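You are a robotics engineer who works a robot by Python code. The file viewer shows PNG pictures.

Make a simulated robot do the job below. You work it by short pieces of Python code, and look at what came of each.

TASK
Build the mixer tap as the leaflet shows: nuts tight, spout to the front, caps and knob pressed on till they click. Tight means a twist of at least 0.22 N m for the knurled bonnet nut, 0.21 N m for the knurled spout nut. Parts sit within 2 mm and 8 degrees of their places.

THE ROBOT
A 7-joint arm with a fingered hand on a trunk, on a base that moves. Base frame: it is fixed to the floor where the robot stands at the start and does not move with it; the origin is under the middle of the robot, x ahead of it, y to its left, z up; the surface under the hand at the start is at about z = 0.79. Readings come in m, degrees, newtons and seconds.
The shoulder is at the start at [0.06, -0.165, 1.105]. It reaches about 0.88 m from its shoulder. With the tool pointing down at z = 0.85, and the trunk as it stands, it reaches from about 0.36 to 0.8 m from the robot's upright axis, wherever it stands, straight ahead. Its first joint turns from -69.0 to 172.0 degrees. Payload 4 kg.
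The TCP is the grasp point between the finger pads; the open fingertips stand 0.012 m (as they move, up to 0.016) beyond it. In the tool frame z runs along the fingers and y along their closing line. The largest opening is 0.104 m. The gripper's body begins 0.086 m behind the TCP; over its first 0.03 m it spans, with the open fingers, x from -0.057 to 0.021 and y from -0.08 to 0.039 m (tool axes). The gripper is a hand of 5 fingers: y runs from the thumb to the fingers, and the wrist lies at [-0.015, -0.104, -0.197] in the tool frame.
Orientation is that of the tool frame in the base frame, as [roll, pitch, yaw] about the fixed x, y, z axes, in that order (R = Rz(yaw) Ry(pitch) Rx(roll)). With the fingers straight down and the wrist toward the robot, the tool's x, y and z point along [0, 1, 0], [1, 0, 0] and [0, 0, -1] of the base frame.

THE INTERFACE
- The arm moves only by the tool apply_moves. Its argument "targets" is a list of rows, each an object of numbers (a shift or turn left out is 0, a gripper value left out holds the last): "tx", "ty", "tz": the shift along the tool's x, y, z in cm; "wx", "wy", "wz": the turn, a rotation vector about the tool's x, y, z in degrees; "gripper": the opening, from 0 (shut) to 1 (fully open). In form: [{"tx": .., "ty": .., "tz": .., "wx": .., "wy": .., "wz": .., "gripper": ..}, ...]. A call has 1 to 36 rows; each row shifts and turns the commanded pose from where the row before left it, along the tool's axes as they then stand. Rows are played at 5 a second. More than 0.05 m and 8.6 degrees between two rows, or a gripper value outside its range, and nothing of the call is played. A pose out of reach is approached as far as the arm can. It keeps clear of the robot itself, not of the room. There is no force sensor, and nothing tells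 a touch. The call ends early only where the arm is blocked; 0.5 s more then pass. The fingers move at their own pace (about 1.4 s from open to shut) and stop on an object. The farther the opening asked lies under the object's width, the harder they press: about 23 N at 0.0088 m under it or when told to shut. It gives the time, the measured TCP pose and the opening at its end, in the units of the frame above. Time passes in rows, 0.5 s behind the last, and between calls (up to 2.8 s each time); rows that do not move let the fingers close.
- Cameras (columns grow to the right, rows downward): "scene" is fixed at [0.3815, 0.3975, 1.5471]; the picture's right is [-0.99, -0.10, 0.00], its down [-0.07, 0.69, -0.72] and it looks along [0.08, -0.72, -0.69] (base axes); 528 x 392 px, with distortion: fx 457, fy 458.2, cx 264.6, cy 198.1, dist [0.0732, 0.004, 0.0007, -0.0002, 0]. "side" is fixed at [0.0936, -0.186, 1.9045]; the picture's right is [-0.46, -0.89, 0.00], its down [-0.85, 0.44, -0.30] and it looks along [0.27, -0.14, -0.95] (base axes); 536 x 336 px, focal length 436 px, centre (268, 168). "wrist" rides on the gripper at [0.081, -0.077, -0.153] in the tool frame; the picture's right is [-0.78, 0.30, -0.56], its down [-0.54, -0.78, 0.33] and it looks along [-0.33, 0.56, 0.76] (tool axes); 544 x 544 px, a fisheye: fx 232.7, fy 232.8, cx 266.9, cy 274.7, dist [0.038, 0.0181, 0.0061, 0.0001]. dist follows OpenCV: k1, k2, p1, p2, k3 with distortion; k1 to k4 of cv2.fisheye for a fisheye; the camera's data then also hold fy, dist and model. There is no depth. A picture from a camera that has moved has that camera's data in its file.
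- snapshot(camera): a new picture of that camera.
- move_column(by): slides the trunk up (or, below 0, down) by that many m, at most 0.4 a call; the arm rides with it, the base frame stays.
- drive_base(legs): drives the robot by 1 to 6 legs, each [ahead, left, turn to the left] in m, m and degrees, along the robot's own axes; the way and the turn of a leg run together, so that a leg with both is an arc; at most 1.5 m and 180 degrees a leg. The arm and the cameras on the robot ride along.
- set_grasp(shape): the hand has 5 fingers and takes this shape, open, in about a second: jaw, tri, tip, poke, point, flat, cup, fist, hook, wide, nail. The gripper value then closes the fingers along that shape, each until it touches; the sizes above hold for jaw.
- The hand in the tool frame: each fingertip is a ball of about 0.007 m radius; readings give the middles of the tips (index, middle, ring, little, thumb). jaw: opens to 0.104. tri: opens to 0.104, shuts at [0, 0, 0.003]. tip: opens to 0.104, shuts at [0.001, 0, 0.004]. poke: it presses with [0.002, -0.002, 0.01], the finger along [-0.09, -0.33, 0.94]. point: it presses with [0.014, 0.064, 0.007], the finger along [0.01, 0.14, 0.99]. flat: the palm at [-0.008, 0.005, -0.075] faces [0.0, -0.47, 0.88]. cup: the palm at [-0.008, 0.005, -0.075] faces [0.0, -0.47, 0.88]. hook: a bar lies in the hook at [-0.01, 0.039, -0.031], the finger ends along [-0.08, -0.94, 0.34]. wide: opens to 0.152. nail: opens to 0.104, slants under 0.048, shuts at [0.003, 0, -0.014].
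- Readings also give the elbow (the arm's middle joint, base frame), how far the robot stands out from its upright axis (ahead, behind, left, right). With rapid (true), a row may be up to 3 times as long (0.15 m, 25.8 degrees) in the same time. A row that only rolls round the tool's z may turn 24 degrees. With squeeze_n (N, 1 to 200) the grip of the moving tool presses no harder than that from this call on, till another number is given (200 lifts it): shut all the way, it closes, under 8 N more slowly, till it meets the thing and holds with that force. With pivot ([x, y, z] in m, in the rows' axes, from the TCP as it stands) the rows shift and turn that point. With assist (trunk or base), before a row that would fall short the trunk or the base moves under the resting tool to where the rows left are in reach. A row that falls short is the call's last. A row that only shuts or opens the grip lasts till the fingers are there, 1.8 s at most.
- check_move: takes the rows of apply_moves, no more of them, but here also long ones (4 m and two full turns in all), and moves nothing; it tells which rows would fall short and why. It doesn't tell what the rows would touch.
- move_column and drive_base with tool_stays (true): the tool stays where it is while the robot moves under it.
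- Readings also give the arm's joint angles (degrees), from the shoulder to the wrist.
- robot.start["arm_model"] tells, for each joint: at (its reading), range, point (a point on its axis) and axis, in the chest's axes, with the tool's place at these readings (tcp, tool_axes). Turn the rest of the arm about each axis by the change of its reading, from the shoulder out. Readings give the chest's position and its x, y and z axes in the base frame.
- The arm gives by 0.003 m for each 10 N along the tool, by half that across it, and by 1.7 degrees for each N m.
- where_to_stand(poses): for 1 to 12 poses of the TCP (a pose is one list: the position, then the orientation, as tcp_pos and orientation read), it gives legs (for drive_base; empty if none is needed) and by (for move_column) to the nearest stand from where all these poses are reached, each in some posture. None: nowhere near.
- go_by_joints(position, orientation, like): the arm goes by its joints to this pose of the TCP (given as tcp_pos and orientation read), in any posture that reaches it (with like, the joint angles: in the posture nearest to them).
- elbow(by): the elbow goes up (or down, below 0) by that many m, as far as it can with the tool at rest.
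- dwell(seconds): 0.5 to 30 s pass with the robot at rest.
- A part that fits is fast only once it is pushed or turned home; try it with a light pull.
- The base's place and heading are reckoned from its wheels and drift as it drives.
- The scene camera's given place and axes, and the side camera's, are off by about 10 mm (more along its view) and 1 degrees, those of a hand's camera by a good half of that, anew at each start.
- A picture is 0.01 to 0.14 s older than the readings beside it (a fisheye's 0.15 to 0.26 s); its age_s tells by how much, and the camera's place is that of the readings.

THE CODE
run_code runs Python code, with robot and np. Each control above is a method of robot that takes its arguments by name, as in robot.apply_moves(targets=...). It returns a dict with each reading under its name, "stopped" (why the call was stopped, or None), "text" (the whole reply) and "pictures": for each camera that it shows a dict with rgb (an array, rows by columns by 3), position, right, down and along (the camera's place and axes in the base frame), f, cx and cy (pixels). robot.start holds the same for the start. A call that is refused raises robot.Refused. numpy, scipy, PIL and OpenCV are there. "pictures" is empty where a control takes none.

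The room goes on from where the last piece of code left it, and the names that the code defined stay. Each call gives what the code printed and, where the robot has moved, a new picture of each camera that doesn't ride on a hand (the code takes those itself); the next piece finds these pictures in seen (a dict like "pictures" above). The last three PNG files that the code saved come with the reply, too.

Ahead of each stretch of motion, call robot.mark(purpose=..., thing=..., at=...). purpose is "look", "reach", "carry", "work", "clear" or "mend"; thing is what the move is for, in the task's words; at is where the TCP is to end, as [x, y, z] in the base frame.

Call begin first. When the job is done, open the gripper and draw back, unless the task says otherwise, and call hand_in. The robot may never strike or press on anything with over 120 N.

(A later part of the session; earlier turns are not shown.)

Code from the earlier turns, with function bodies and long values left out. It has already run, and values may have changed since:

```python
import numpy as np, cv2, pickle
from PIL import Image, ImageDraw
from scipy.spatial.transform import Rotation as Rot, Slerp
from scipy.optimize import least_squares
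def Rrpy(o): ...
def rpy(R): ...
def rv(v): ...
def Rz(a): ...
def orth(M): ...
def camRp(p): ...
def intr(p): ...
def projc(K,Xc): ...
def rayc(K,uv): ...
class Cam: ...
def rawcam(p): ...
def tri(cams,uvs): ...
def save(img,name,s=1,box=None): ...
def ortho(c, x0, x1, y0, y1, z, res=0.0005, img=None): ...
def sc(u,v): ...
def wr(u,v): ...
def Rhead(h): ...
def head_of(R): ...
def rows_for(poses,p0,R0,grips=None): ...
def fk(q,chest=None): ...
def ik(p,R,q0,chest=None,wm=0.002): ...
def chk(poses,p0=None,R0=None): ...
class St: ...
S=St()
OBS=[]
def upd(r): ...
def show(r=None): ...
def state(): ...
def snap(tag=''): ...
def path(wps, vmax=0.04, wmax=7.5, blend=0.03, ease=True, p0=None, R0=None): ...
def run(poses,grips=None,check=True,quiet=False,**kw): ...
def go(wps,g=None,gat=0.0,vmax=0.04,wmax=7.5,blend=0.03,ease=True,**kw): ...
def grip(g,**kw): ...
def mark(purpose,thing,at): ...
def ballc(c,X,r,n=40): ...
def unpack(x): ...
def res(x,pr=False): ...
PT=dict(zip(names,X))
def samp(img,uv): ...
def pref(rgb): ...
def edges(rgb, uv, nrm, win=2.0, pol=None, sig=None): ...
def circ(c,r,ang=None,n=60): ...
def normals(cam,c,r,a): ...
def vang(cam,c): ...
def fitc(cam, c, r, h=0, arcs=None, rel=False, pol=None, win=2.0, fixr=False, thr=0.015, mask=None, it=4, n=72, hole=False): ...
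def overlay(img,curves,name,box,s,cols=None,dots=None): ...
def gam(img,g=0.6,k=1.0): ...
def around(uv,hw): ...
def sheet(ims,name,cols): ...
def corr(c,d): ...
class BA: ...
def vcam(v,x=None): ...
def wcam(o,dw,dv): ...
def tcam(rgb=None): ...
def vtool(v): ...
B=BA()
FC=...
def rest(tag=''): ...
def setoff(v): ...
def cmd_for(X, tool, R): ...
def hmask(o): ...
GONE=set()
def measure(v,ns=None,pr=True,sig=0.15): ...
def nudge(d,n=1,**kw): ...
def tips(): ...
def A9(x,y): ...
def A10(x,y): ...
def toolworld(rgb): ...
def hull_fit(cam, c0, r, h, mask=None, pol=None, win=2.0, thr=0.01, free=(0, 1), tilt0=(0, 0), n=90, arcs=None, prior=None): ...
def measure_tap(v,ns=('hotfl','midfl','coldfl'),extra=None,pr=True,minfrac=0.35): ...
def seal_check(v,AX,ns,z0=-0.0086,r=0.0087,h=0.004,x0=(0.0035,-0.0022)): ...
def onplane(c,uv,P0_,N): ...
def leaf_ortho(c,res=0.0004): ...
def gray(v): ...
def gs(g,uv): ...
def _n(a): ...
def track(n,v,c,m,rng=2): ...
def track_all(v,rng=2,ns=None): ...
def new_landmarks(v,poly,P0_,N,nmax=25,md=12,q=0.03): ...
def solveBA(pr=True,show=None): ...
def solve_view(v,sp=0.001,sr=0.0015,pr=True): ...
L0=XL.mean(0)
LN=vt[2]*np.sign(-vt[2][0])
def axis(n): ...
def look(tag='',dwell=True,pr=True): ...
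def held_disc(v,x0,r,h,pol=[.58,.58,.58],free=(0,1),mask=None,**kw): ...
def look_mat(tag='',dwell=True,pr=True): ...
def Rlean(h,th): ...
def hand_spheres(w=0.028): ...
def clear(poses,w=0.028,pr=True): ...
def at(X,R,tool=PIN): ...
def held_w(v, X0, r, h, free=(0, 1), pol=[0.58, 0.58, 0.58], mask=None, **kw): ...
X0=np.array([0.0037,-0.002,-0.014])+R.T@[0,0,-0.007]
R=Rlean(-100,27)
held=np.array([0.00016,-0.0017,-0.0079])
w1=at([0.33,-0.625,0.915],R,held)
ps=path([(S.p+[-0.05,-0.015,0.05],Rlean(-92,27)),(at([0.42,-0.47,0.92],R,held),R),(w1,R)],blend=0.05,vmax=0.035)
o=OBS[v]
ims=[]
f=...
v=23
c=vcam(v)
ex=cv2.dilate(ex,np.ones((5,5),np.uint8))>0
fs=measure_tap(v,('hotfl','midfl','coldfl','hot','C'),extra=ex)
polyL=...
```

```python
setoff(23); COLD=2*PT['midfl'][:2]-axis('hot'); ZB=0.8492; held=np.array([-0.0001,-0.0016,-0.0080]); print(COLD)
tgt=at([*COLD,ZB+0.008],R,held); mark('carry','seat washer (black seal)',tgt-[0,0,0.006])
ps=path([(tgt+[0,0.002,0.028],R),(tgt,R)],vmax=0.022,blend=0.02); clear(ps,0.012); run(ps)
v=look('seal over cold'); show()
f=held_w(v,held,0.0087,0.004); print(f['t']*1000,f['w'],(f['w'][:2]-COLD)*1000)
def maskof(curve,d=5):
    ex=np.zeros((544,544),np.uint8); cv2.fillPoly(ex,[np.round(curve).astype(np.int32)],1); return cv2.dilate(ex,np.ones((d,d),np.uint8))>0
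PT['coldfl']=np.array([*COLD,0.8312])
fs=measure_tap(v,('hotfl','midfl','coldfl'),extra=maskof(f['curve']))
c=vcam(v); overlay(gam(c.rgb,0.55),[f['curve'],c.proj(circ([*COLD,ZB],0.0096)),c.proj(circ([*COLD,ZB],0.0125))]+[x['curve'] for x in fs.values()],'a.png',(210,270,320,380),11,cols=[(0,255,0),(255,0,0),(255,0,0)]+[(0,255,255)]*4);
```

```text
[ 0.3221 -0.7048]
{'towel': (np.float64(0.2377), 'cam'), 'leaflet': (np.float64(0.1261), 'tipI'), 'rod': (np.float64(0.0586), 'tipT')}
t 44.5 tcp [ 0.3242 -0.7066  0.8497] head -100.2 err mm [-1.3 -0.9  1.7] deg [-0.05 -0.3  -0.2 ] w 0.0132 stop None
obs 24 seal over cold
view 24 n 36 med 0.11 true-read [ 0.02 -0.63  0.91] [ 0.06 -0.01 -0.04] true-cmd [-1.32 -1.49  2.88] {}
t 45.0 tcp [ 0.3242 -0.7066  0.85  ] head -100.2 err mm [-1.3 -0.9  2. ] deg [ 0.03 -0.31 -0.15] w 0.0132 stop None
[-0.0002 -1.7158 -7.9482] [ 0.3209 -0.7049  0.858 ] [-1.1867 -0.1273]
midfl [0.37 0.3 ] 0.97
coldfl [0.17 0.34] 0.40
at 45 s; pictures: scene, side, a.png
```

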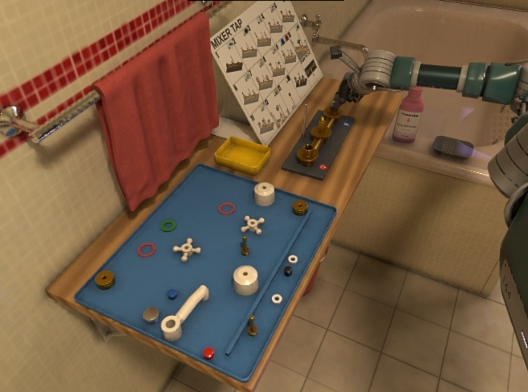

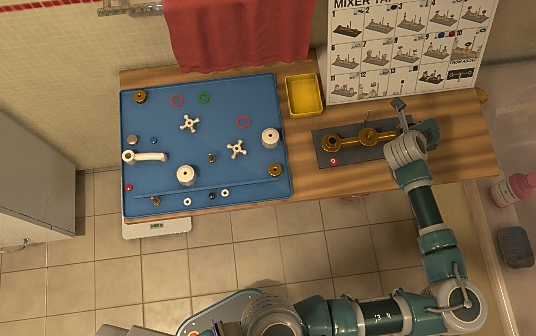

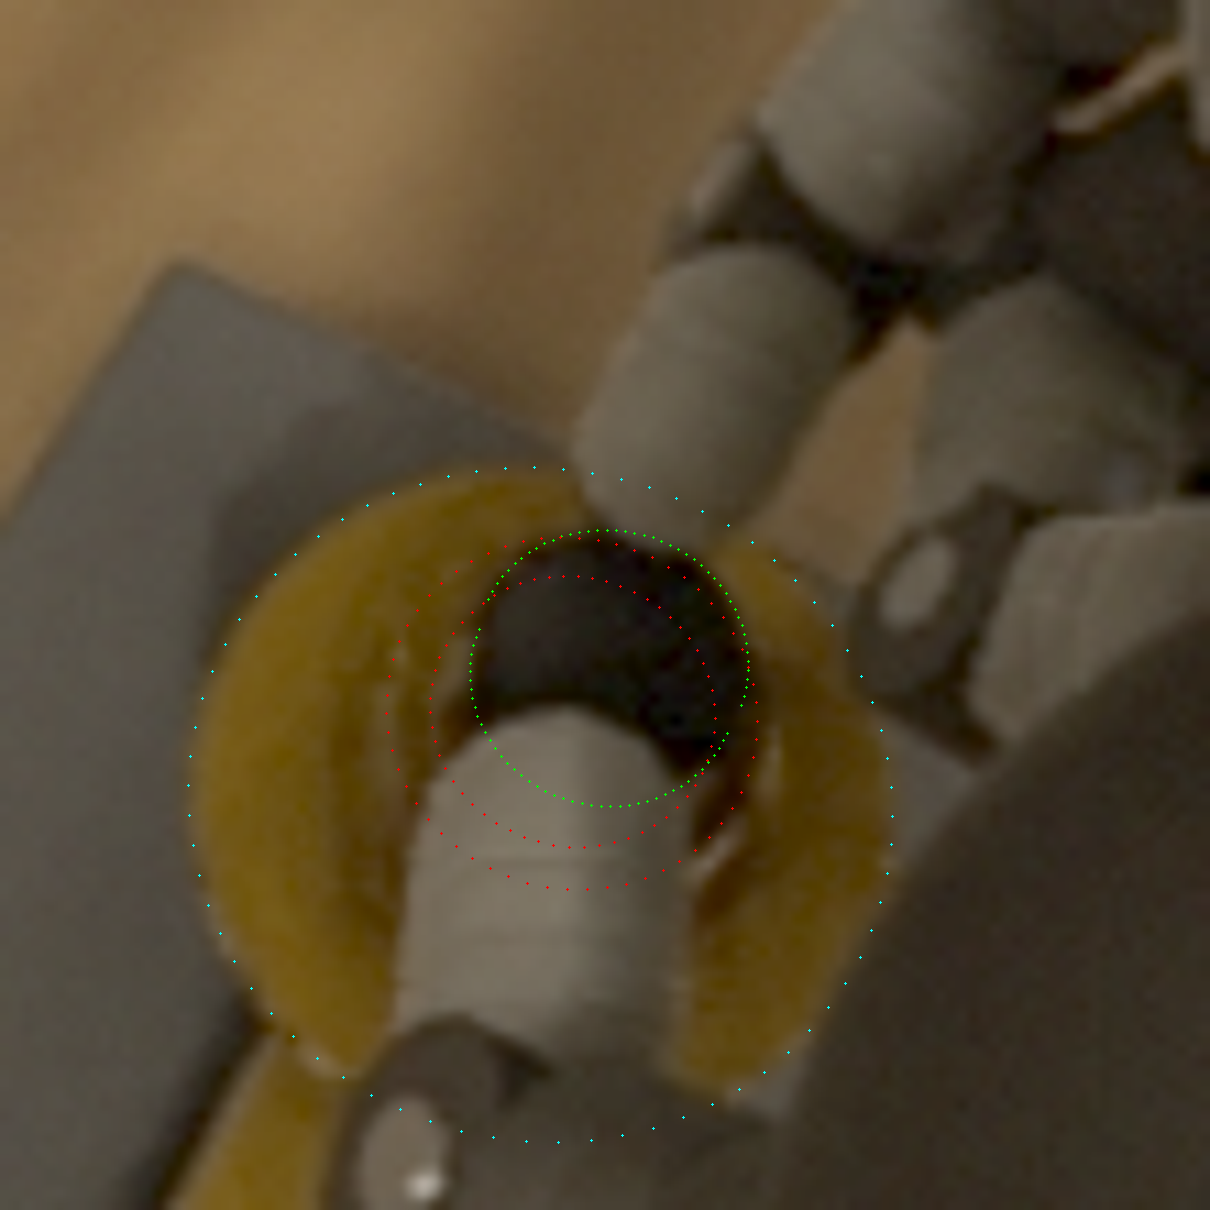

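```python
for k in (9,10,'D'): B.M[k]['coldfl']=(*B.M[k]['coldfl'][:2],1.0)
solveBA(show=[23,24]); setoff(24)
for n in ('hot','hotfl','midfl','cold','coldfl'): print(n,PT[n],B.psd[n]*1000)
COLD=(2*PT['midfl'][:2]-axis('hot'))*0.5+0.5*PT['coldfl'][:2]; ZB=PT['hot'][2]; print(COLD)
f=held_w(24,held,0.0087,0.004); held=f['t']; d=(np.r_[COLD,ZB+0.002+0.0008]-f['w'])*1000; print(d)
nudge(d,3); v=look('seal at cold rim'); show()
f=held_w(v,held,0.0087,0.004); print(f['t']*1000,f['w'],(f['w'][:2]-COLD)*1000)
c=vcam(v); overlay(gam(c.rgb,0.55),[f['curve'],c.proj(circ([*COLD,ZB],0.0096)),c.proj(circ([*COLD,ZB],0.0125)),c.proj(circ([*COLD,PT['hotfl'][2]],0.026))],'a.png',(210,270,320,380),11,cols=[(0,255,0),(255,0,0),(255,0,0)]+[(0,255,255)]*4);
```

```text
dw [ 5.8031 -4.7358 18.6346] [ 0.2931  0.0371 -0.1707] cam in tool [ 0.0733 -0.0612 -0.1436] tips rms 0.44
23 med 0.03 n 62 true-read [-0.7  0.  -0.9] [ 0.05 -0.03 -0.03] true-cmd [-0.  -1.2  1.9] [ 0.09 -0.34 -0.19]
24 med 0.05 n 38 true-read [ 0.1 -0.5  0.7] [ 0.03 -0.03 -0.03] true-cmd [-1.2 -1.4  2.6] [ 0.06 -0.34 -0.18]
hot [ 0.3827 -0.5138  0.8491] [0.2952 0.3163 0.4747]
hotfl [ 0.3828 -0.5138  0.8311] [0.2991 0.2996 0.4994]
midfl [ 0.3523 -0.6092  0.8311] [0.3394 0.3441 0.5075]
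cold [ 0.3217 -0.7041  0.8491] [0.7755 1.151  0.8649]
coldfl [ 0.3221 -0.7043  0.8313] [0.4927 0.7451 1.7017]
[ 0.322  -0.7045]
[ 1.0189  0.3254 -5.8282]
t 45.8 tcp [ 0.325  -0.7045  0.8437] head -100.2 err mm [-1.6  0.9  1.5] deg [-0.05 -0.3  -0.2 ] w 0.0133 stop None
obs 25 seal at cold rim
view 25 n 34 med 0.07 true-read [ 0.69 -0.46  0.6 ] [ 0.09 -0.05  0.04] true-cmd [-1.17  0.45  2.1 ] {}
t 46.3 tcp [ 0.3247 -0.7045  0.8437] head -100.2 err mm [-1.9  0.9  1.5] deg [-0.05 -0.3  -0.2 ] w 0.0124 stop None
[ 0.5583 -0.4887 -7.662 ] [ 0.3225 -0.704   0.8514] [0.4719 0.5104]
at 46 s; pictures: scene, side, a.png
```

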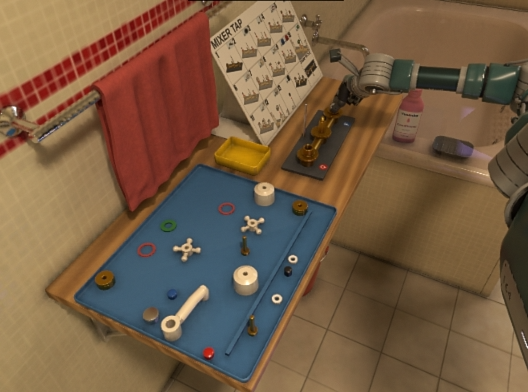

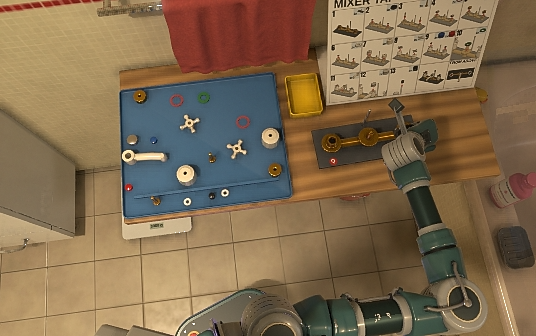

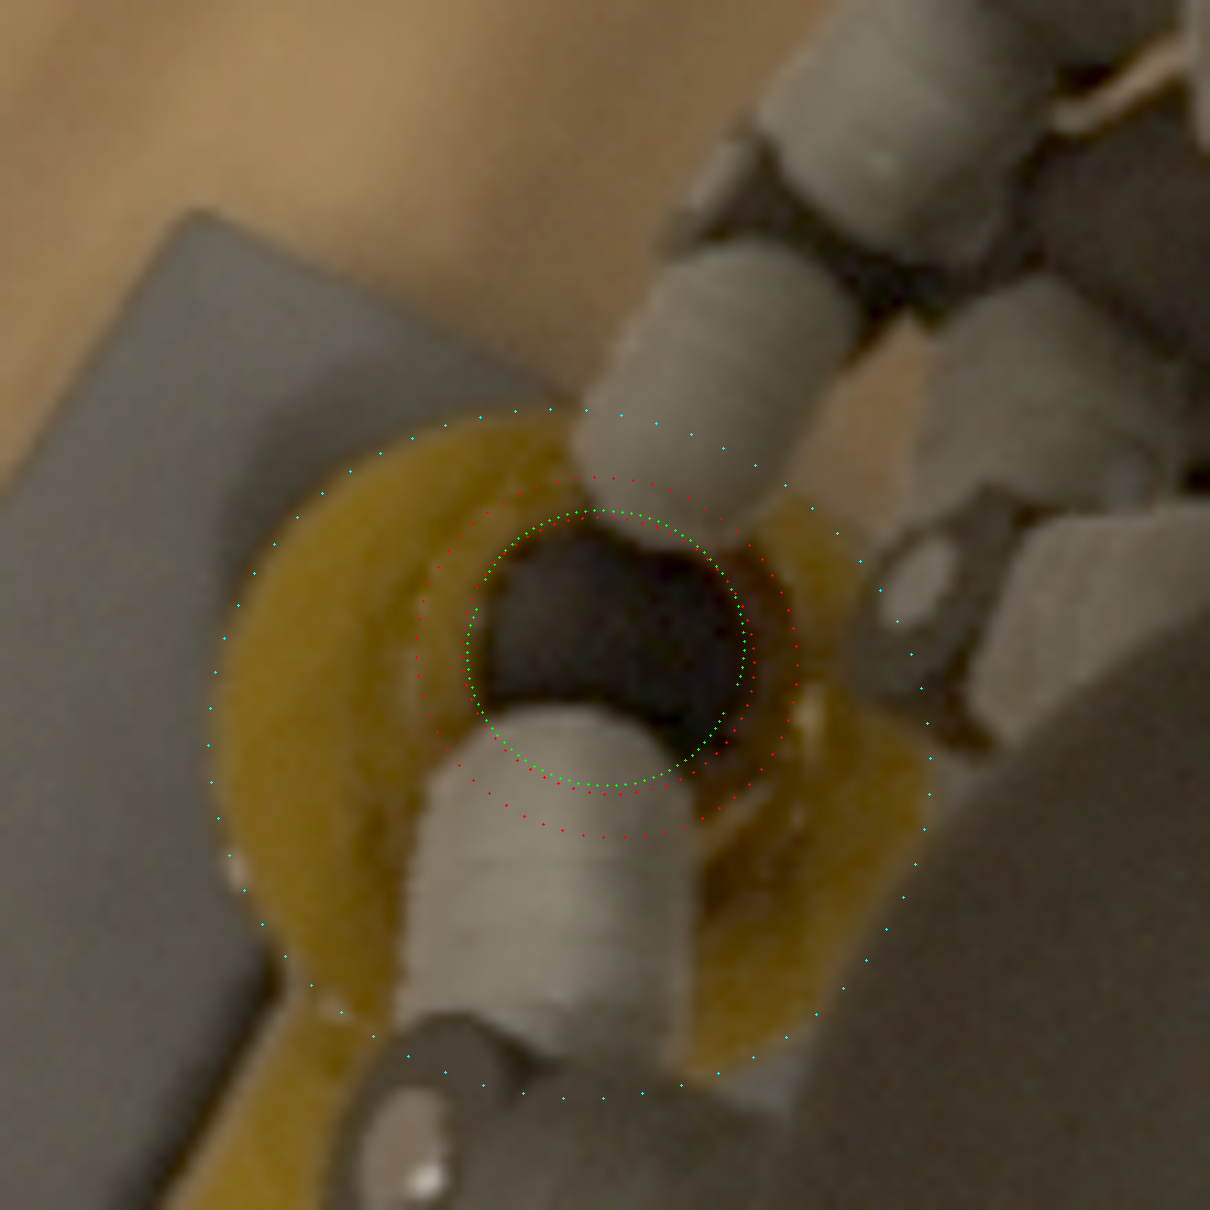

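```python
mark('clear','seat washer (black seal)',S.p+[0,0.02,0.06])
grip(0.27,squeeze_n=200)
o1=snap('released')
go([(S.p+[0,0,0.02],R),(S.p+[0.002,0.012,0.05],Rlean(-100,17))],vmax=0.025,blend=0.01)
v=look('after seal2'); c=vcam(v)
sheet([overlay(gam(o1['pic']['rgb'],0.5),[],None,(215,280,315,380),8),overlay(gam(c.rgb,0.5),[c.proj(circ([*COLD,ZB],0.0096)),c.proj(circ([*COLD,ZB-0.004],0.0087))],None,around(c.proj([*COLD,ZB])[0],40),10,cols=[(255,0,0),(0,255,0)])],'a.png',2)
```

```text
t 47.8 tcp [ 0.3245 -0.7046  0.842 ] head -100.2 err mm [-2.1  0.8 -0.2] deg [ 0.03 -0.31 -0.15] w 0.0306 stop None
obs 26 released
t 49.1 tcp [ 0.3263 -0.6932  0.8947] head -99.8 err mm [-2.3  0.2  2.5] deg [ 0.19 -0.03  0.16] w 0.0294 stop None
obs 27 after seal2
view 27 n 43 med 0.05 true-read [-0.29  0.6  -0.45] [ 0.04 -0.01  0.05] true-cmd [-2.25  0.81  1.95] {}
at 50 s; pictures: scene, side, a.png
```

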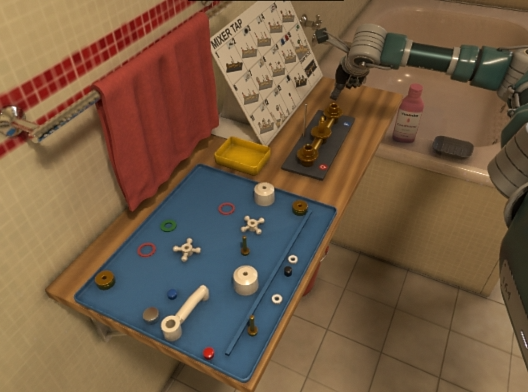

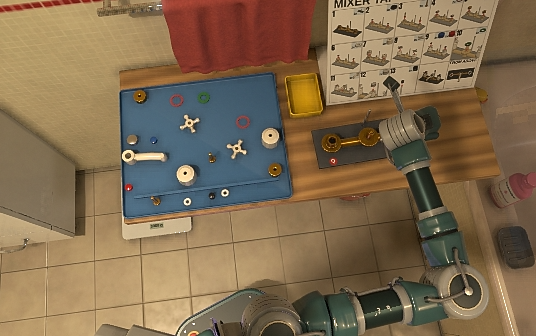

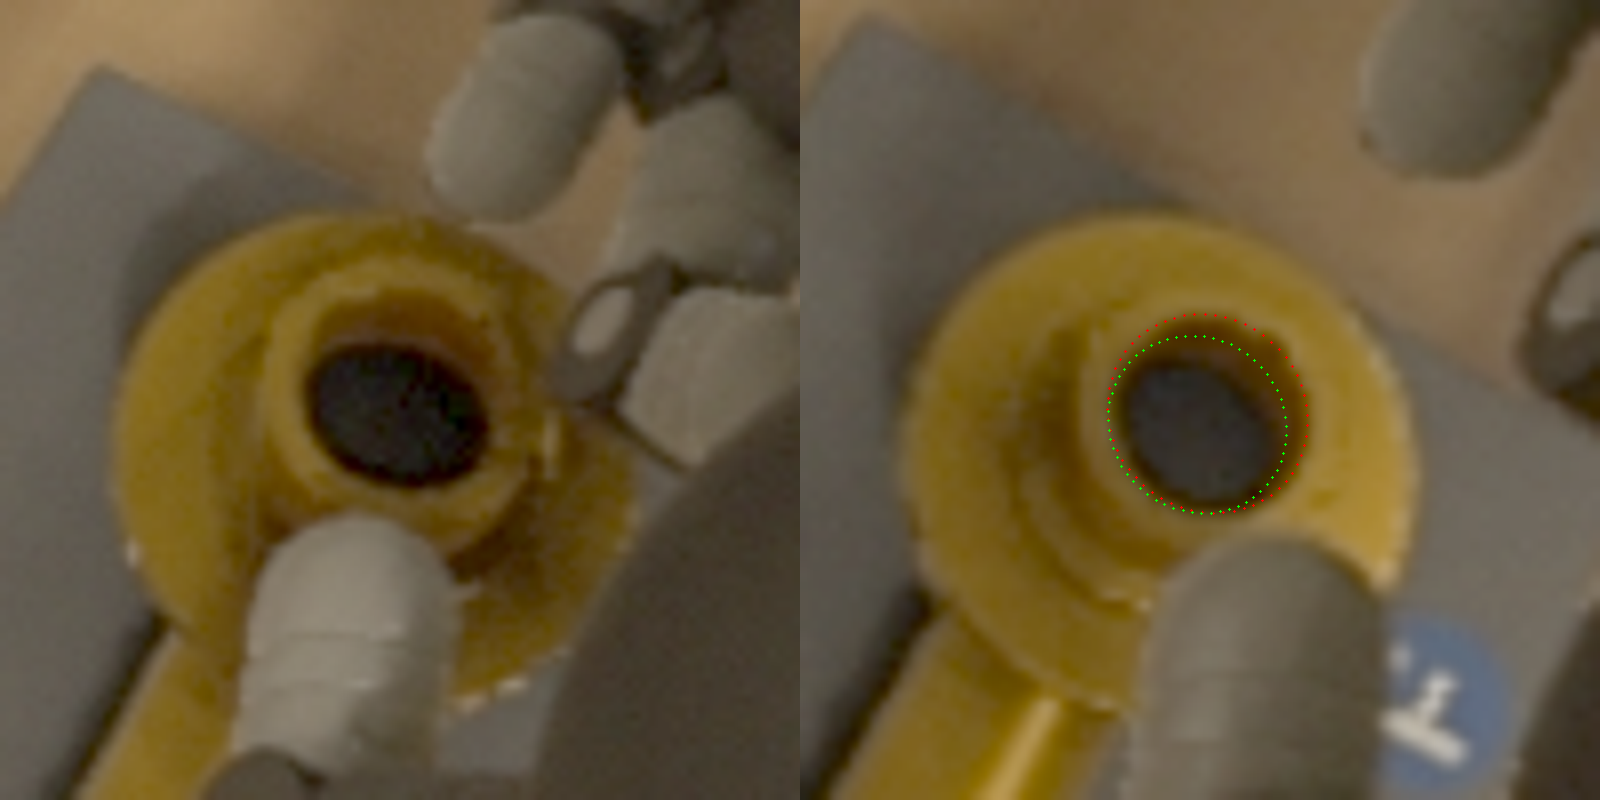

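```python
def seal_depth(vs,AX,z0,tilt=False):
    # far-side edge of the seal's top in several views
    x=np.array([0,0,0,0,0.]); data=[]
    def mod(c,x,a):
        Rr=rv([x[3]*1e-2,x[4]*1e-2,0]); return c.proj(np.r_[AX,z0]+x[:3]*1e-3+0.0086*np.stack([np.cos(a),np.sin(a),0*a],1)@Rr.T)
    for it in range(5):
        data=[]
        for v in vs:
            c=vcam(v); a=vang(c,np.r_[AX,z0])+np.pi+np.radians(np.arange(-60,61,5)); uv=mod(c,x,a); tg=mod(c,x,a+1e-3)-uv
            nr=np.stack([tg[:,1],-tg[:,0]],1); nr/=np.linalg.norm(nr,axis=1)[:,None]; nr*=np.sign(((uv-c.proj(np.r_[AX,z0]+x[:3]*1e-3))*nr).sum(1))[:,None]
            d,m=edges(c.rgb,uv,nr,3 if it<2 else 1.5,pol=[0.4,0,-1]); data.append((c,a,uv+d[:,None]*nr,nr,m>0.005))
        f=lambda y:np.r_[np.concatenate([((mod(c,y,a)-E)*nr).sum(1)[ok] for c,a,E,nr,ok in data])/0.3,y[:2]/0.5,y[3:]/(8 if tilt else 0.01)]
        x=least_squares(f,x,loss='soft_l1').x
    print(vs,'offset',x[:2],'z',z0+x[2]*1e-3,'tilt',np.degrees(x[3:]*1e-2))
    return [overlay(gam(c.rgb,0.5),[mod(c,x,np.linspace(0,6.28,60)),c.proj(circ([*AX,ZB],0.0096))],None,around(c.proj([*AX,ZB])[0],22),10,cols=[(0,255,0),(255,0,0)],dots=E[ok]) for c,a,E,nr,ok in data]
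track_all(26,3); solve_view(26); track_all(15,3); solve_view(15); setoff(27)
ims=seal_depth([15,16,23],axis('hot'),0.844)+seal_depth([26,27],COLD,0.840)
sheet(ims,'a.png',3)
```

```text
view 26 n 33 med 0.11 true-read [ 0.66 -0.22  0.93] [ 0.05  0.01 -0.03] true-cmd [-1.4   0.59  0.73] {}
view 15 n 41 med 0.03 true-read [-0.17 -0.51 -0.37] [-0.02 -0.04 -0.  ] true-cmd [0.29 0.69 0.85] {}
[15, 16, 23] offset [0.971  1.0523] z 0.8467370554891628 tilt [-0. -0.]
[26, 27] offset [2.0258 7.4093] z 0.8578491551616649 tilt [ 0. -0.]
at 50 s; pictures: a.png
```

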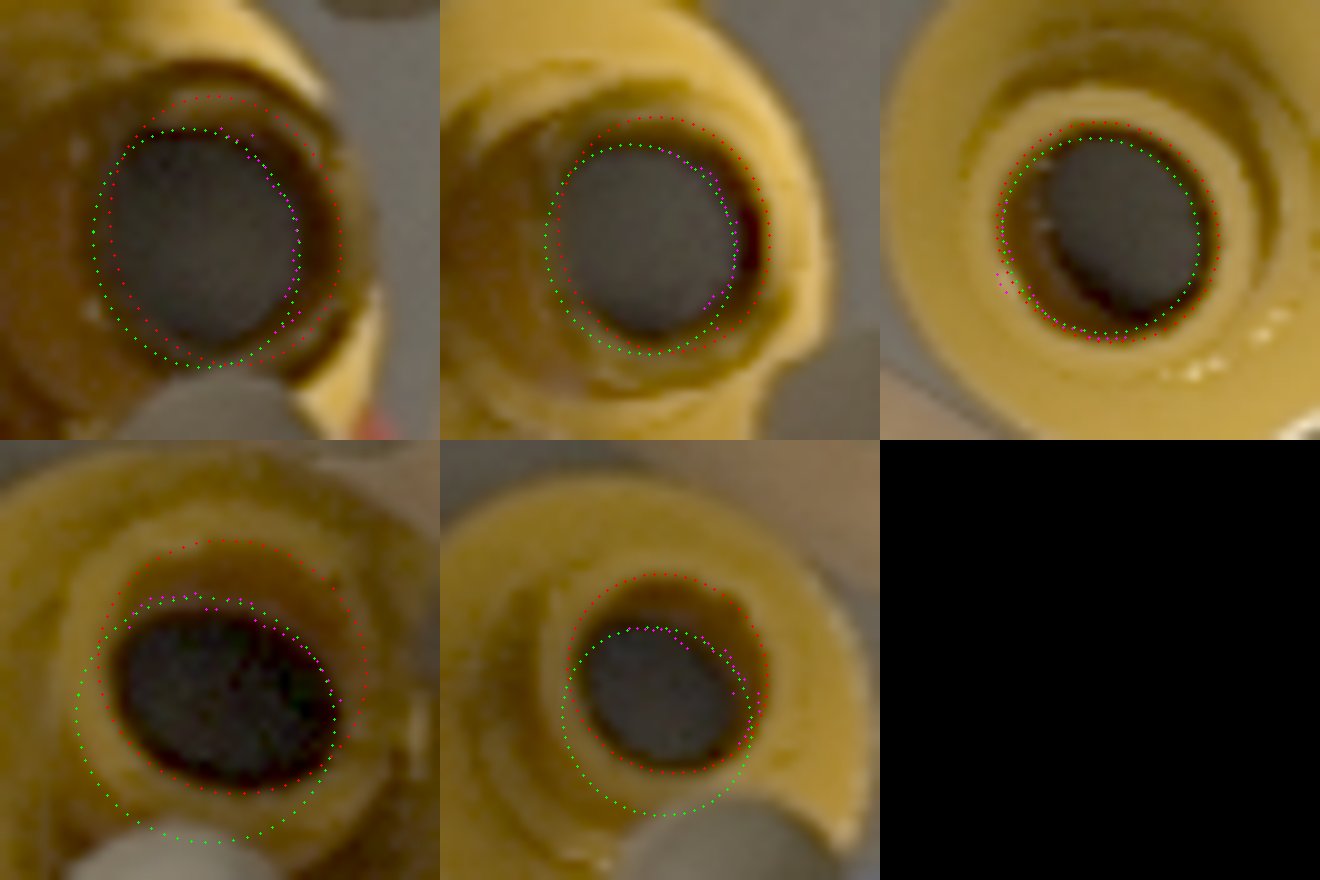

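```python
def rect_view(v,X,hw=0.016,n=440,z=None):
    # perspective view aimed at X; up in the picture = up in the world
    c=vcam(v); d=X-c.p; D=np.linalg.norm(d); d/=D; r=np.cross(d,[0,0,1.]); r/=np.linalg.norm(r); dn=np.cross(d,r)
    K=dict(fx=n/2/hw*D,fy=n/2/hw*D,cx=n/2-.5,cy=n/2-.5,dist=None,model='pin'); vc=Cam(K,np.array([r,dn,d]).T,c.p)
    uv=np.stack(np.meshgrid(np.arange(n),np.arange(n)),-1).reshape(-1,2); m=c.proj(c.p+vc.ray(uv)).astype(np.float32)
    vc.rgb=cv2.remap(c.rgb,m[:,0].reshape(n,n),m[:,1].reshape(n,n),cv2.INTER_CUBIC); vc.ang=np.degrees(np.arccos(-d[2])); vc.az=np.degrees(np.arctan2(d[1],d[0])); vc.D=D
    return vc
ims=[]
for v,AX in [(10,axis('hot')),(15,axis('hot')),(16,axis('hot')),(23,axis('hot')),(27,axis('hot')),(24,axis('hot')),(26,COLD),(27,COLD)]:
    vc=rect_view(v,np.r_[AX,ZB]); print(v,'angle %.1f az %.1f D %.3f'%(vc.ang,vc.az,vc.D))
    ims.append(overlay(gam(vc.rgb,0.6,1.5),[vc.proj(circ([*AX,ZB],0.0096,n=40))]+[vc.proj(circ([*AX,ZB-d],0.0087,vang(vc,AX)+np.pi+np.radians(np.arange(-40,41,10)))) for d in (0.004,0.008,0.012)],None,(0,0,440,440),1,cols=[(255,0,0),(0,255,0),(0,255,255),(255,255,0)]))
sheet(ims,'a.png',4)
```

```text
10 angle 30.2 az -158.2 D 0.189
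15 angle 33.5 az -159.8 D 0.166
16 angle 28.2 az -159.5 D 0.191
23 angle 16.9 az 54.7 D 0.231
27 angle 31.5 az 81.4 D 0.240
24 angle 41.0 az 70.0 D 0.216
26 angle 21.5 az -102.5 D 0.167
27 angle 21.1 az -122.2 D 0.219
at 50 s; pictures: a.png
```

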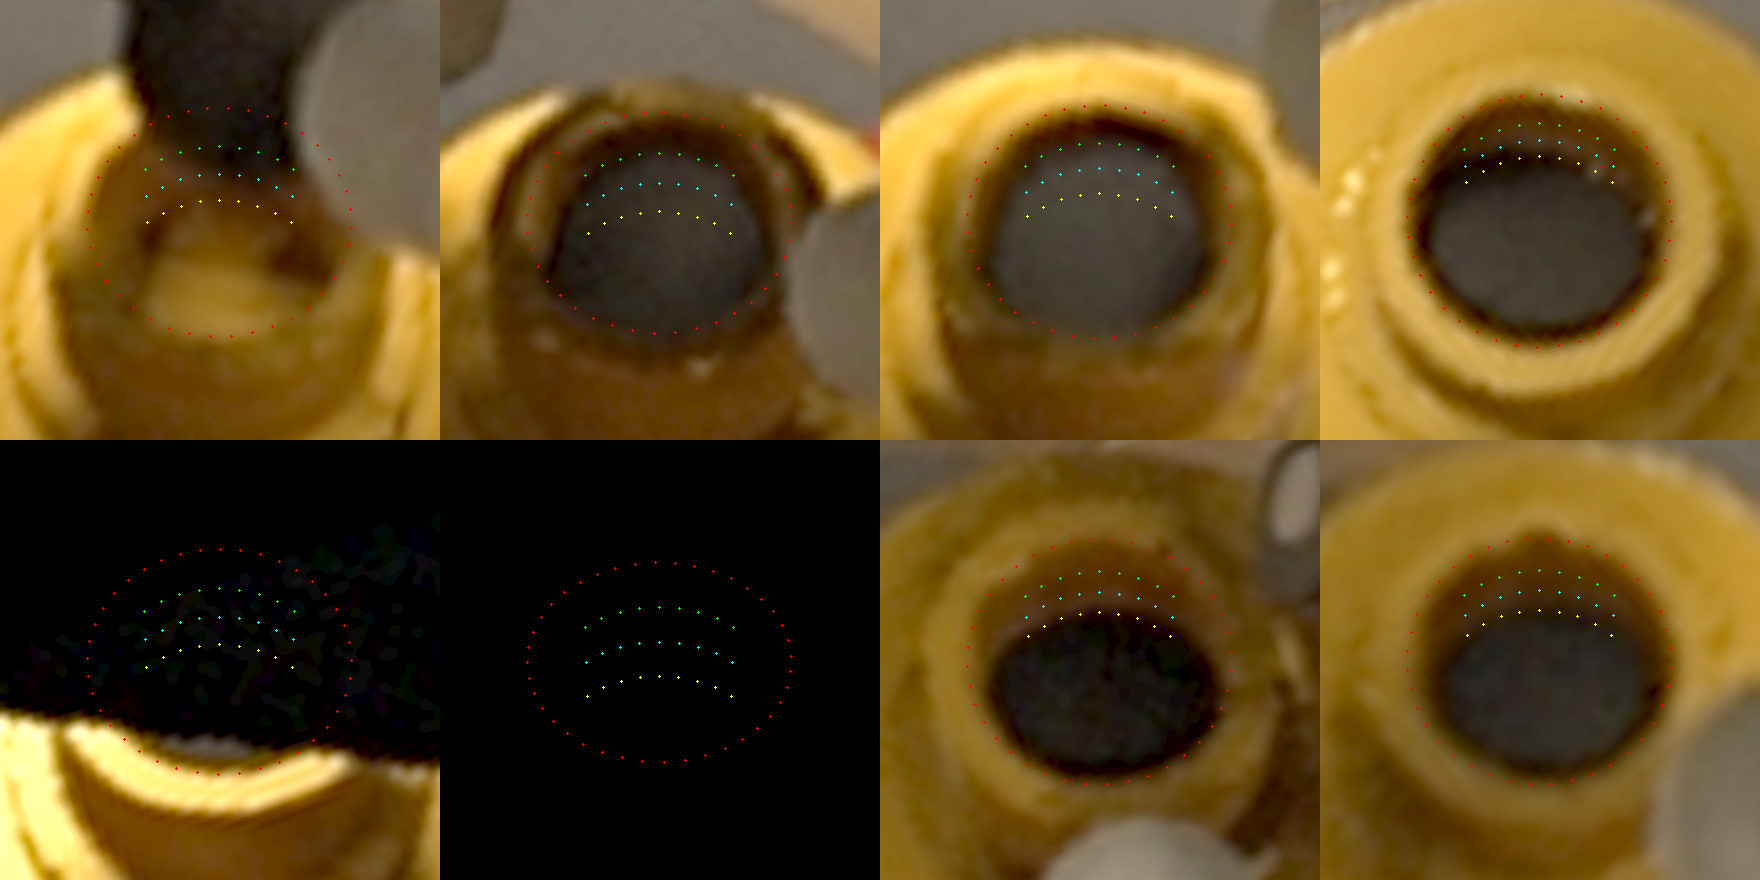

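```python
GONE|={'seal1','seal2'}
for n,d in {'spAtop':{4:wr(106,743),5:wr(59,712),2:wr(347,690),17:wr(834,1271),'S':sc(735,712),1:wr(455,768)},
            'spAfl':{4:wr(150,784),5:wr(131,775),2:wr(340,723),17:wr(724,1218),1:wr(438,783)},
            'spBtop':{'S':sc(757,950),1:wr(132,894),'D':sc(458,594),0:wr(221,777)},'spBfl':{'S':sc(758,990),1:wr(153,897),2:wr(138,1106),'D':sc(469,602),0:wr(226,786)}}.items():
    X,e=tri([vcam(k) for k in d],list(d.values())); print(n,X,e); PT[n]=X
def cylw(c,xy,z0,z1,r,n=36):
    # rims and silhouette lines of an upright cylinder
    a=vang(c,xy); D=np.hypot(*(c.p[:2]-np.asarray(xy)[:2])); b=np.arccos(min(1,r/D)); out=[circ([*xy[:2],z0],r,n=n),circ([*xy[:2],z1],r,n=n)]
    for s_ in (1,-1): out.append(np.array([[xy[0]+r*np.cos(a+s_*b),xy[1]+r*np.sin(a+s_*b),z] for z in np.linspace(z0,z1,max(3,int(abs(z1-z0)/0.002)))]))
    return c.proj(np.concatenate(out))
ims=[]
for v,n in [(5,'spA'),(17,'spA'),(2,'spA'),('S','spB')]:
    xy=(PT[n+'top'][:2]+PT[n+'fl'][:2])/2; vc=rect_view(v,np.r_[xy,0.82],0.032,640)
    ims.append(overlay(gam(vc.rgb,0.6),[cylw(vc,xy,0.7945,0.7995,0.0087),cylw(vc,xy,0.7995,PT[n+'top'][2],0.0037,16)],None,(0,0,640,640),1))
sheet(ims,'a.png',2)
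```

```text
spAtop [ 0.4979 -0.2185  0.8429] [array([0.9, 1.5]), array([ 0.8, -0.5]), array([0.2, 0.3]), array([-0. , -0.3]), array([-0.5, -0.5]), array([-0.2,  0.1])]
spAfl [ 0.4979 -0.2184  0.8003] [array([0.5, 0.8]), array([ 0.1, -0.2]), array([-0.2, -0.3]), array([ 0.2, -0.2]), array([-0. , -0.1])]
spBtop [ 0.4598 -0.0417  0.842 ] [array([-0.3,  0.2]), array([1.3, 0.4]), array([-0.1, -0.4]), array([-1. , -0.1])]
spBfl [ 0.4602 -0.0413  0.8017] [array([-0.4, -0.4]), array([ 0.2, -0.5]), array([-0.5, -0.4]), array([0. , 0.5]), array([-0.4,  0.2])]
at 50 s; pictures: a.png
```

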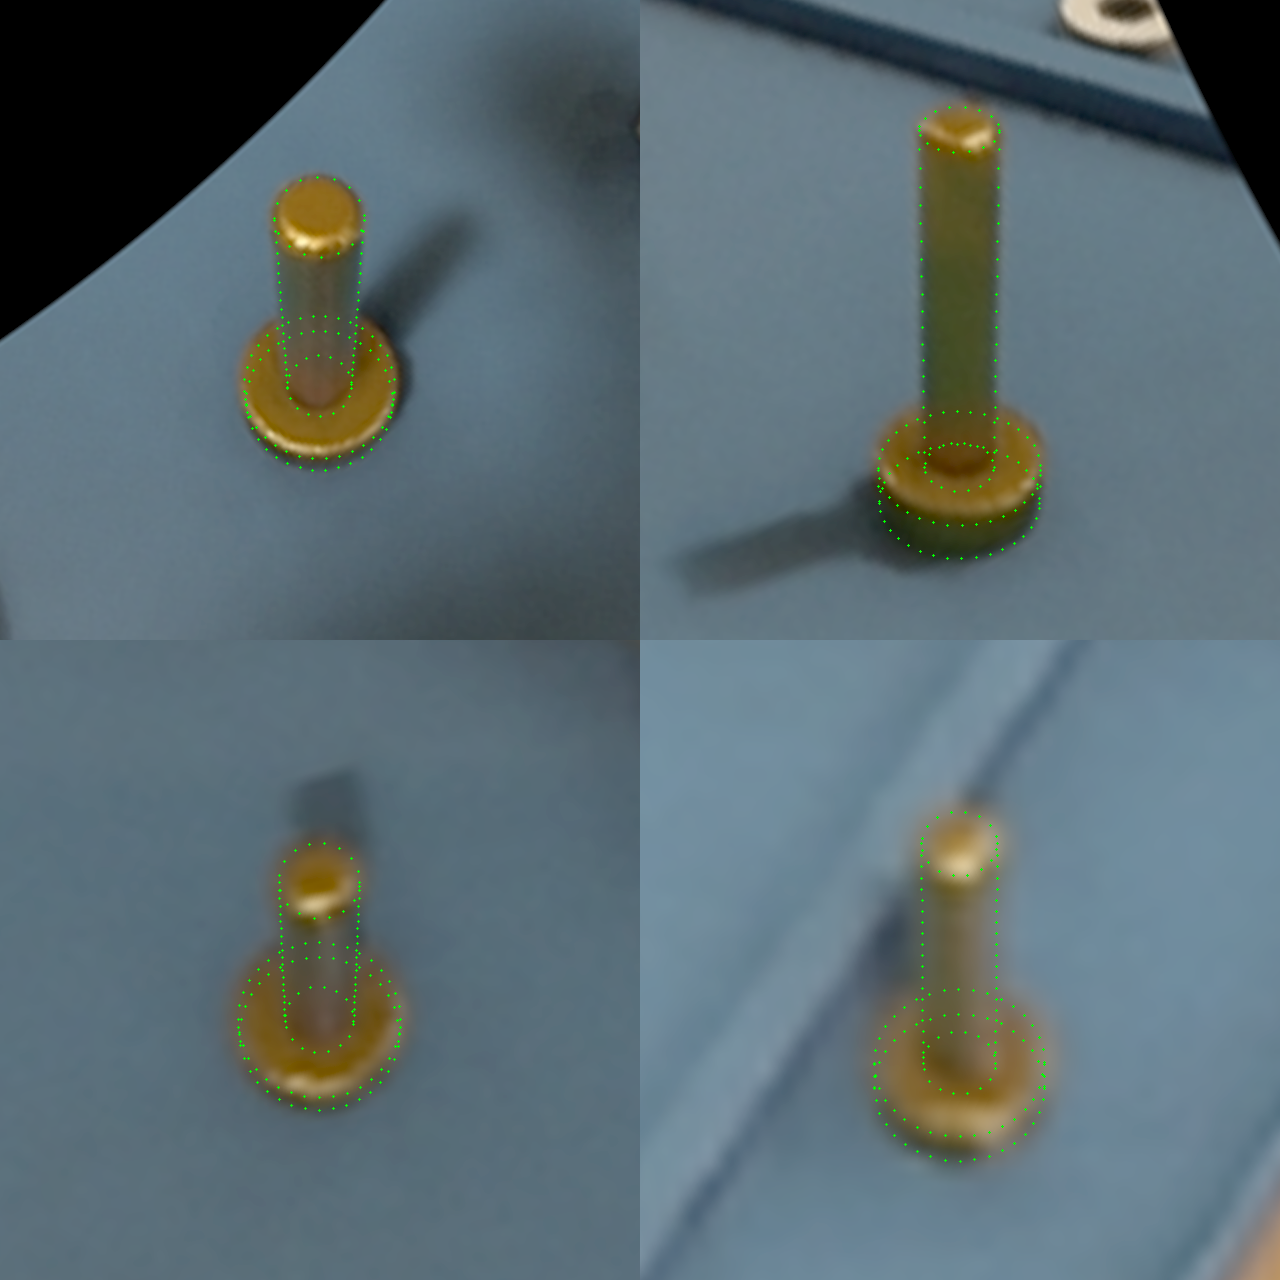

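```python
def path(wps,vmax=0.035,wmax=7.5,blend=0.04,ease=True,p0=None,R0=None):
    P=[S.p if p0 is None else np.array(p0)]+[np.array(w[0],float) for w in wps]; Rs=[S.R if R0 is None else R0]+[w[1] for w in wps]
    V=[w[2] if len(w)>2 else vmax for w in wps]
    L=[max(np.linalg.norm(P[i+1]-P[i])/V[i],np.degrees(Rot.from_matrix(Rs[i].T@Rs[i+1]).magnitude())/wmax,1e-6) for i in range(len(P)-1)]
    T=np.r_[0,np.cumsum(L)]; sl=Slerp(T,Rot.from_matrix(Rs))
    def pos(t):
        x=np.array([np.interp(t,T,[q[k] for q in P]) for k in range(3)])
        for i in range(1,len(P)-1):
            va=(P[i]-P[i-1])/L[i-1]; vb=(P[i+1]-P[i])/L[i]
            b=min(L[i-1]/2,L[i]/2,blend/max(np.linalg.norm(va),np.linalg.norm(vb),1e-9))
            if abs(t-T[i])<b:
                u=(t-T[i]+b)/(2*b); A=P[i]-va*b; B_=P[i]+vb*b
                x=(1-u)**2*A+2*u*(1-u)*P[i]+u*u*B_
        return x
    tot=T[-1]
    if ease:
        n=1
        while True:
            v=np.minimum(1,np.minimum((np.arange(n)+1)/2.5,(n-np.arange(n))/2.5))
            if v.sum()>=tot-1e-6: break
            n+=1
        ts=np.cumsum(v)/v.sum()*tot
    else:
        n=max(1,int(np.ceil(tot-1e-6))); ts=np.arange(1,n+1)/n*tot
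    ts=np.minimum(ts,tot)
    return [(pos(t),sl(t).as_matrix()) for t in ts]
def go(wps,g=None,gat=0.0,vmax=0.035,wmax=7.5,blend=0.04,ease=True,w=None,minclear=0.004,**kw):
    ps=path(wps,vmax,wmax,blend,ease); gs=None
    cl=clear(ps,w if w is not None else max(0.012,S.last['width']),pr=False)
    bad={k:x for k,x in cl.items() if x[0]<0.03}
    if bad: print('close:',bad)
    if min(x[0] for x in cl.values())<minclear: raise RuntimeError('too close')
    if g is not None:
        gs=[None]*len(ps); gs[min(len(ps)-1,int(gat*len(ps)))]=g
    return run(ps,gs,**kw)
FC['spAfl']=(0.0085,0,[-0.8,-0.3,0.5]); FC['spBfl']=FC['spAfl']
spA=np.array([0.4979,-0.2184]); R=Rhead(-100); S.off=np.array([-0.0008,0.0012,0.002]); S.offR=np.eye(3)
TIP=np.array([0.0005,-0.0005,0.004])
tgt=at([*spA,0.834],R,TIP); mark('reach','spindle',tgt)
upd(robot.set_grasp(shape='tip')); state()
go([([0.335,-0.62,0.935],Rlean(-100,8)),(tgt+[-0.01,-0.02,0.09],R),(tgt+[0,0,0.028],R,0.02)],g=0.26,w=0.06)
v=look_mat('above spindle A'); state()
c=vcam(v); ct=tcam()
overlay(gam(c.rgb,0.7),[cylw(c,spA,0.7945,0.8005,0.0087),cylw(c,spA,0.8005,0.843,0.0037,16)]+[ballc(ct,t,0.0075) for t in OBS[v]['tips']],'a.png',(160,220,380,440),6);
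```

```text
t 50.5 tcp [ 0.3265 -0.6933  0.8946] head -99.9 err mm [-2.1  0.1  2.4] deg [ 0.17 -0.13  0.06] w 0.092 stop None
  q [109.1, 111.1, -105.5, 98.8, -133.9, 78.0, -82.9] elbow [-0.0357, -0.4878, 1.0664] tips [[-0.0004, 0.0573, 0.0032], [-0.0097, -0.0034, -0.0484], [-0.0254, -0.0068, -0.0554], [-0.0362, -0.0079, -0.0616], [0.0006, -0.0572, 0.0022]] trunk [-0.6, 0.31]
t 55.5 tcp [ 0.4965 -0.2195  0.8646] head -100.1 err mm [-1.6  0.5  0.6] deg [ 0.08 -0.12 -0.1 ] w 0.0286 stop None
obs 28 above spindle A
view 28 n 28 med 0.08 true-read [0.43 0.27 0.2 ] [ 0.02  0.02 -0.04] true-cmd [-1.09  0.78  1.  ] {'wash1': [0.2, 0.1], 'ring2': [-0.0, 0.0], 'green': [-0.4, 0.2], 'shroud1': [-0.1, -0.4], 'shroud2': [0.2, 0.0], 'cross1': [-0.0, -0.2], 'cross2': [0.1, 0.4], 'C': [-0.1, 0.0], 'spAfl': [-0.0, -0.1], 'spBfl': [-0.1, -0.0]}
t 56.0 tcp [ 0.4966 -0.2195  0.8648] head -100.0 err mm [-1.5  0.5  0.8] deg [ 0.08 -0.12  0.  ] w 0.0286 stop None
  q [108.0, 37.4, -121.3, 103.0, -92.3, 102.5, -19.1] elbow [0.3301, -0.3578, 1.1804] tips [[0.0, 0.02, 0.0027], [-0.0078, -0.0032, -0.0462], [-0.0244, -0.0074, -0.0556], [-0.0362, -0.0079, -0.0616], [-0.0005, -0.0211, 0.0025]] trunk [-0.6, 0.31]
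at 56 s; pictures: scene, side, a.png
```

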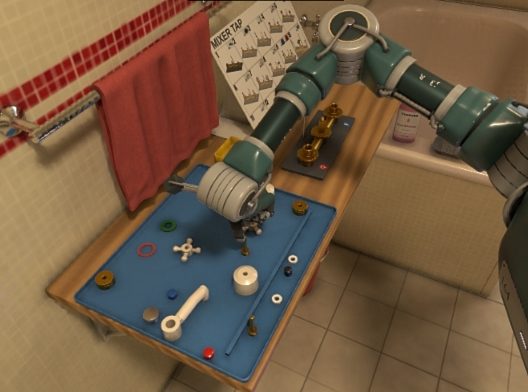

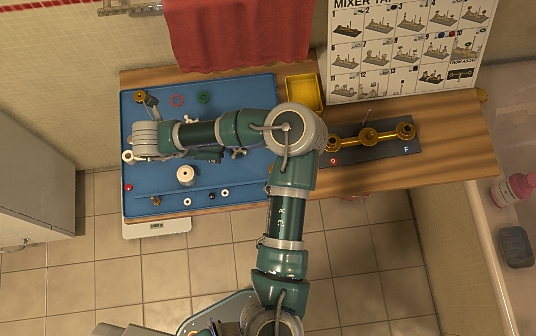

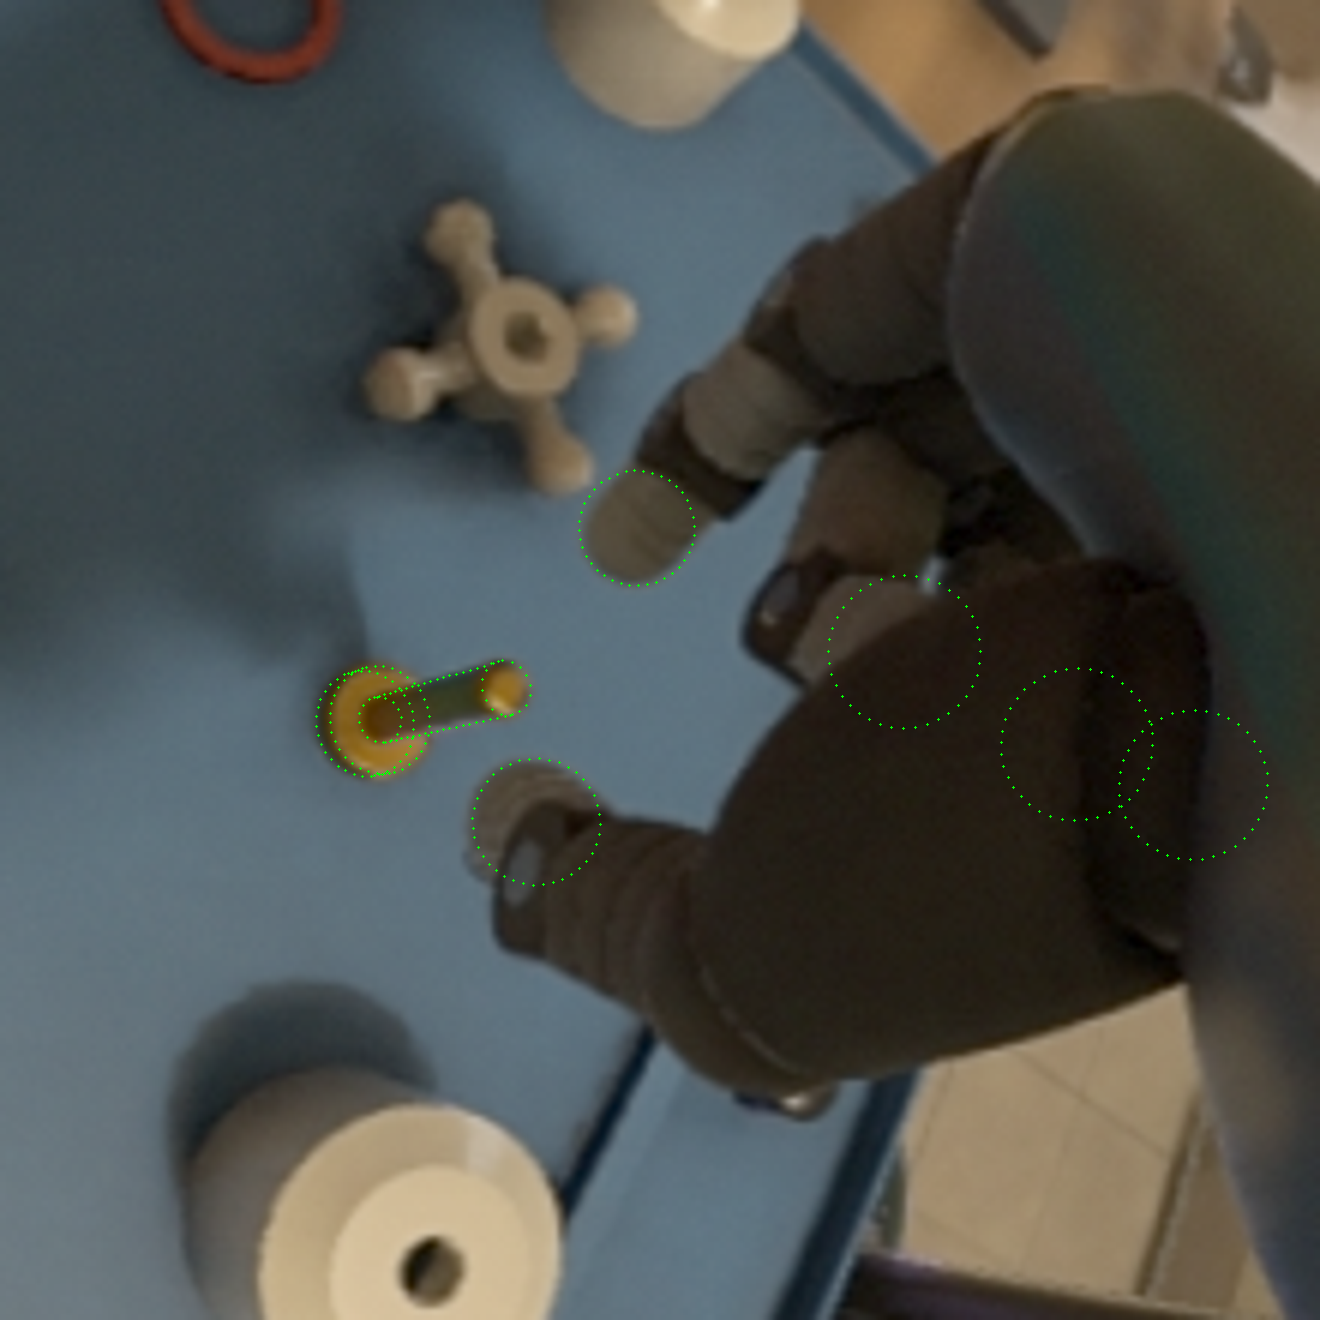

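```python
B.tips+= []
solveBA(show=[28]); setoff(28); spA=PT['spAfl'][:2]; print(PT['spAfl'])
TIP=np.array([0.0004,-0.0004,0.003])
def descend_to(X,R,tool,extra=(0,0.0005,0.001),vmax=0.012,tol=0.0009,tag='',lk=None):
    t=at(X,R,tool)-np.array(extra)
    go([(t,R)],vmax=vmax)
    v=(lk or look_mat)(tag,pr=False); p,Rv=vtool(v); e=(np.asarray(X)-(p+Rv@tool)); print('left mm',e*1000,'true-cmd',S.off*1000)
    if np.hypot(*e[:2])>tol:
        nudge([e[0]*1000,e[1]*1000,0]); v=(lk or look_mat)(tag,pr=False); p,Rv=vtool(v); e=(np.asarray(X)-(p+Rv@tool)); print('left mm',e*1000)
    return v
v=descend_to([*spA,0.833],R,TIP,tag='spA grasp'); vg=v
def shut(n,rows=3): return run([(S.p,S.R)]*rows,[0.0]+[None]*(rows-1),check=False,squeeze_n=n)
shut(7); print(tips()); o1=snap('spA gripped')
```

```text
dw [ 5.8101 -4.8227 18.7023] [ 0.2652  0.0331 -0.1538] cam in tool [ 0.0733 -0.0611 -0.1436] tips rms 0.44
28 med 0.07 n 28 true-read [0.3 0.3 0.2] [ 0.02 -0.01 -0.01] true-cmd [-1.2  0.8  1. ] [ 0.1  -0.13 -0.01]
[ 0.4978 -0.2182  0.8003]
t 57.4 tcp [ 0.497  -0.2194  0.8349] head -100.1 err mm [-1.5  0.5  0.9] deg [ 0.1  -0.02 -0.1 ] w 0.0286 stop None
obs 29 spA grasp
left mm [0.1604 0.5471 1.1781] true-cmd [-1.3764  0.7729  0.8679]
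t 60.2 tcp [ 0.4969 -0.2194  0.8349] head -100.0 err mm [-1.6  0.5  0.9] deg [ 0.1  -0.02 -0.  ] w 0.0066 stop None
[[ 0.9 10.3  3. ]
 [-0.2 -8.1  2.4]]
obs 30 spA gripped
at 60 s; pictures: scene, side
```

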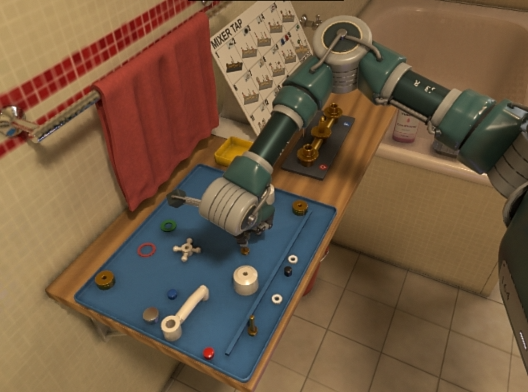

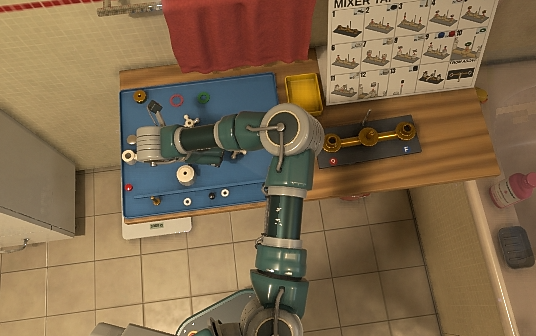

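```python
c=vcam(vg); ct=tcam()
sheet([overlay(gam(o['pic']['rgb'],0.6),[cylw(c,spA,0.7945,0.8005,0.0087),cylw(c,spA,0.8005,0.843,0.0037,16)]+[ballc(ct,t,0.0075) for t in o['tips'][[0,4]]],None,(200,280,300,380),8) for o in (OBS[vg],o1)],'a.png',2)
```

```text
at 60 s; pictures: a.png
```

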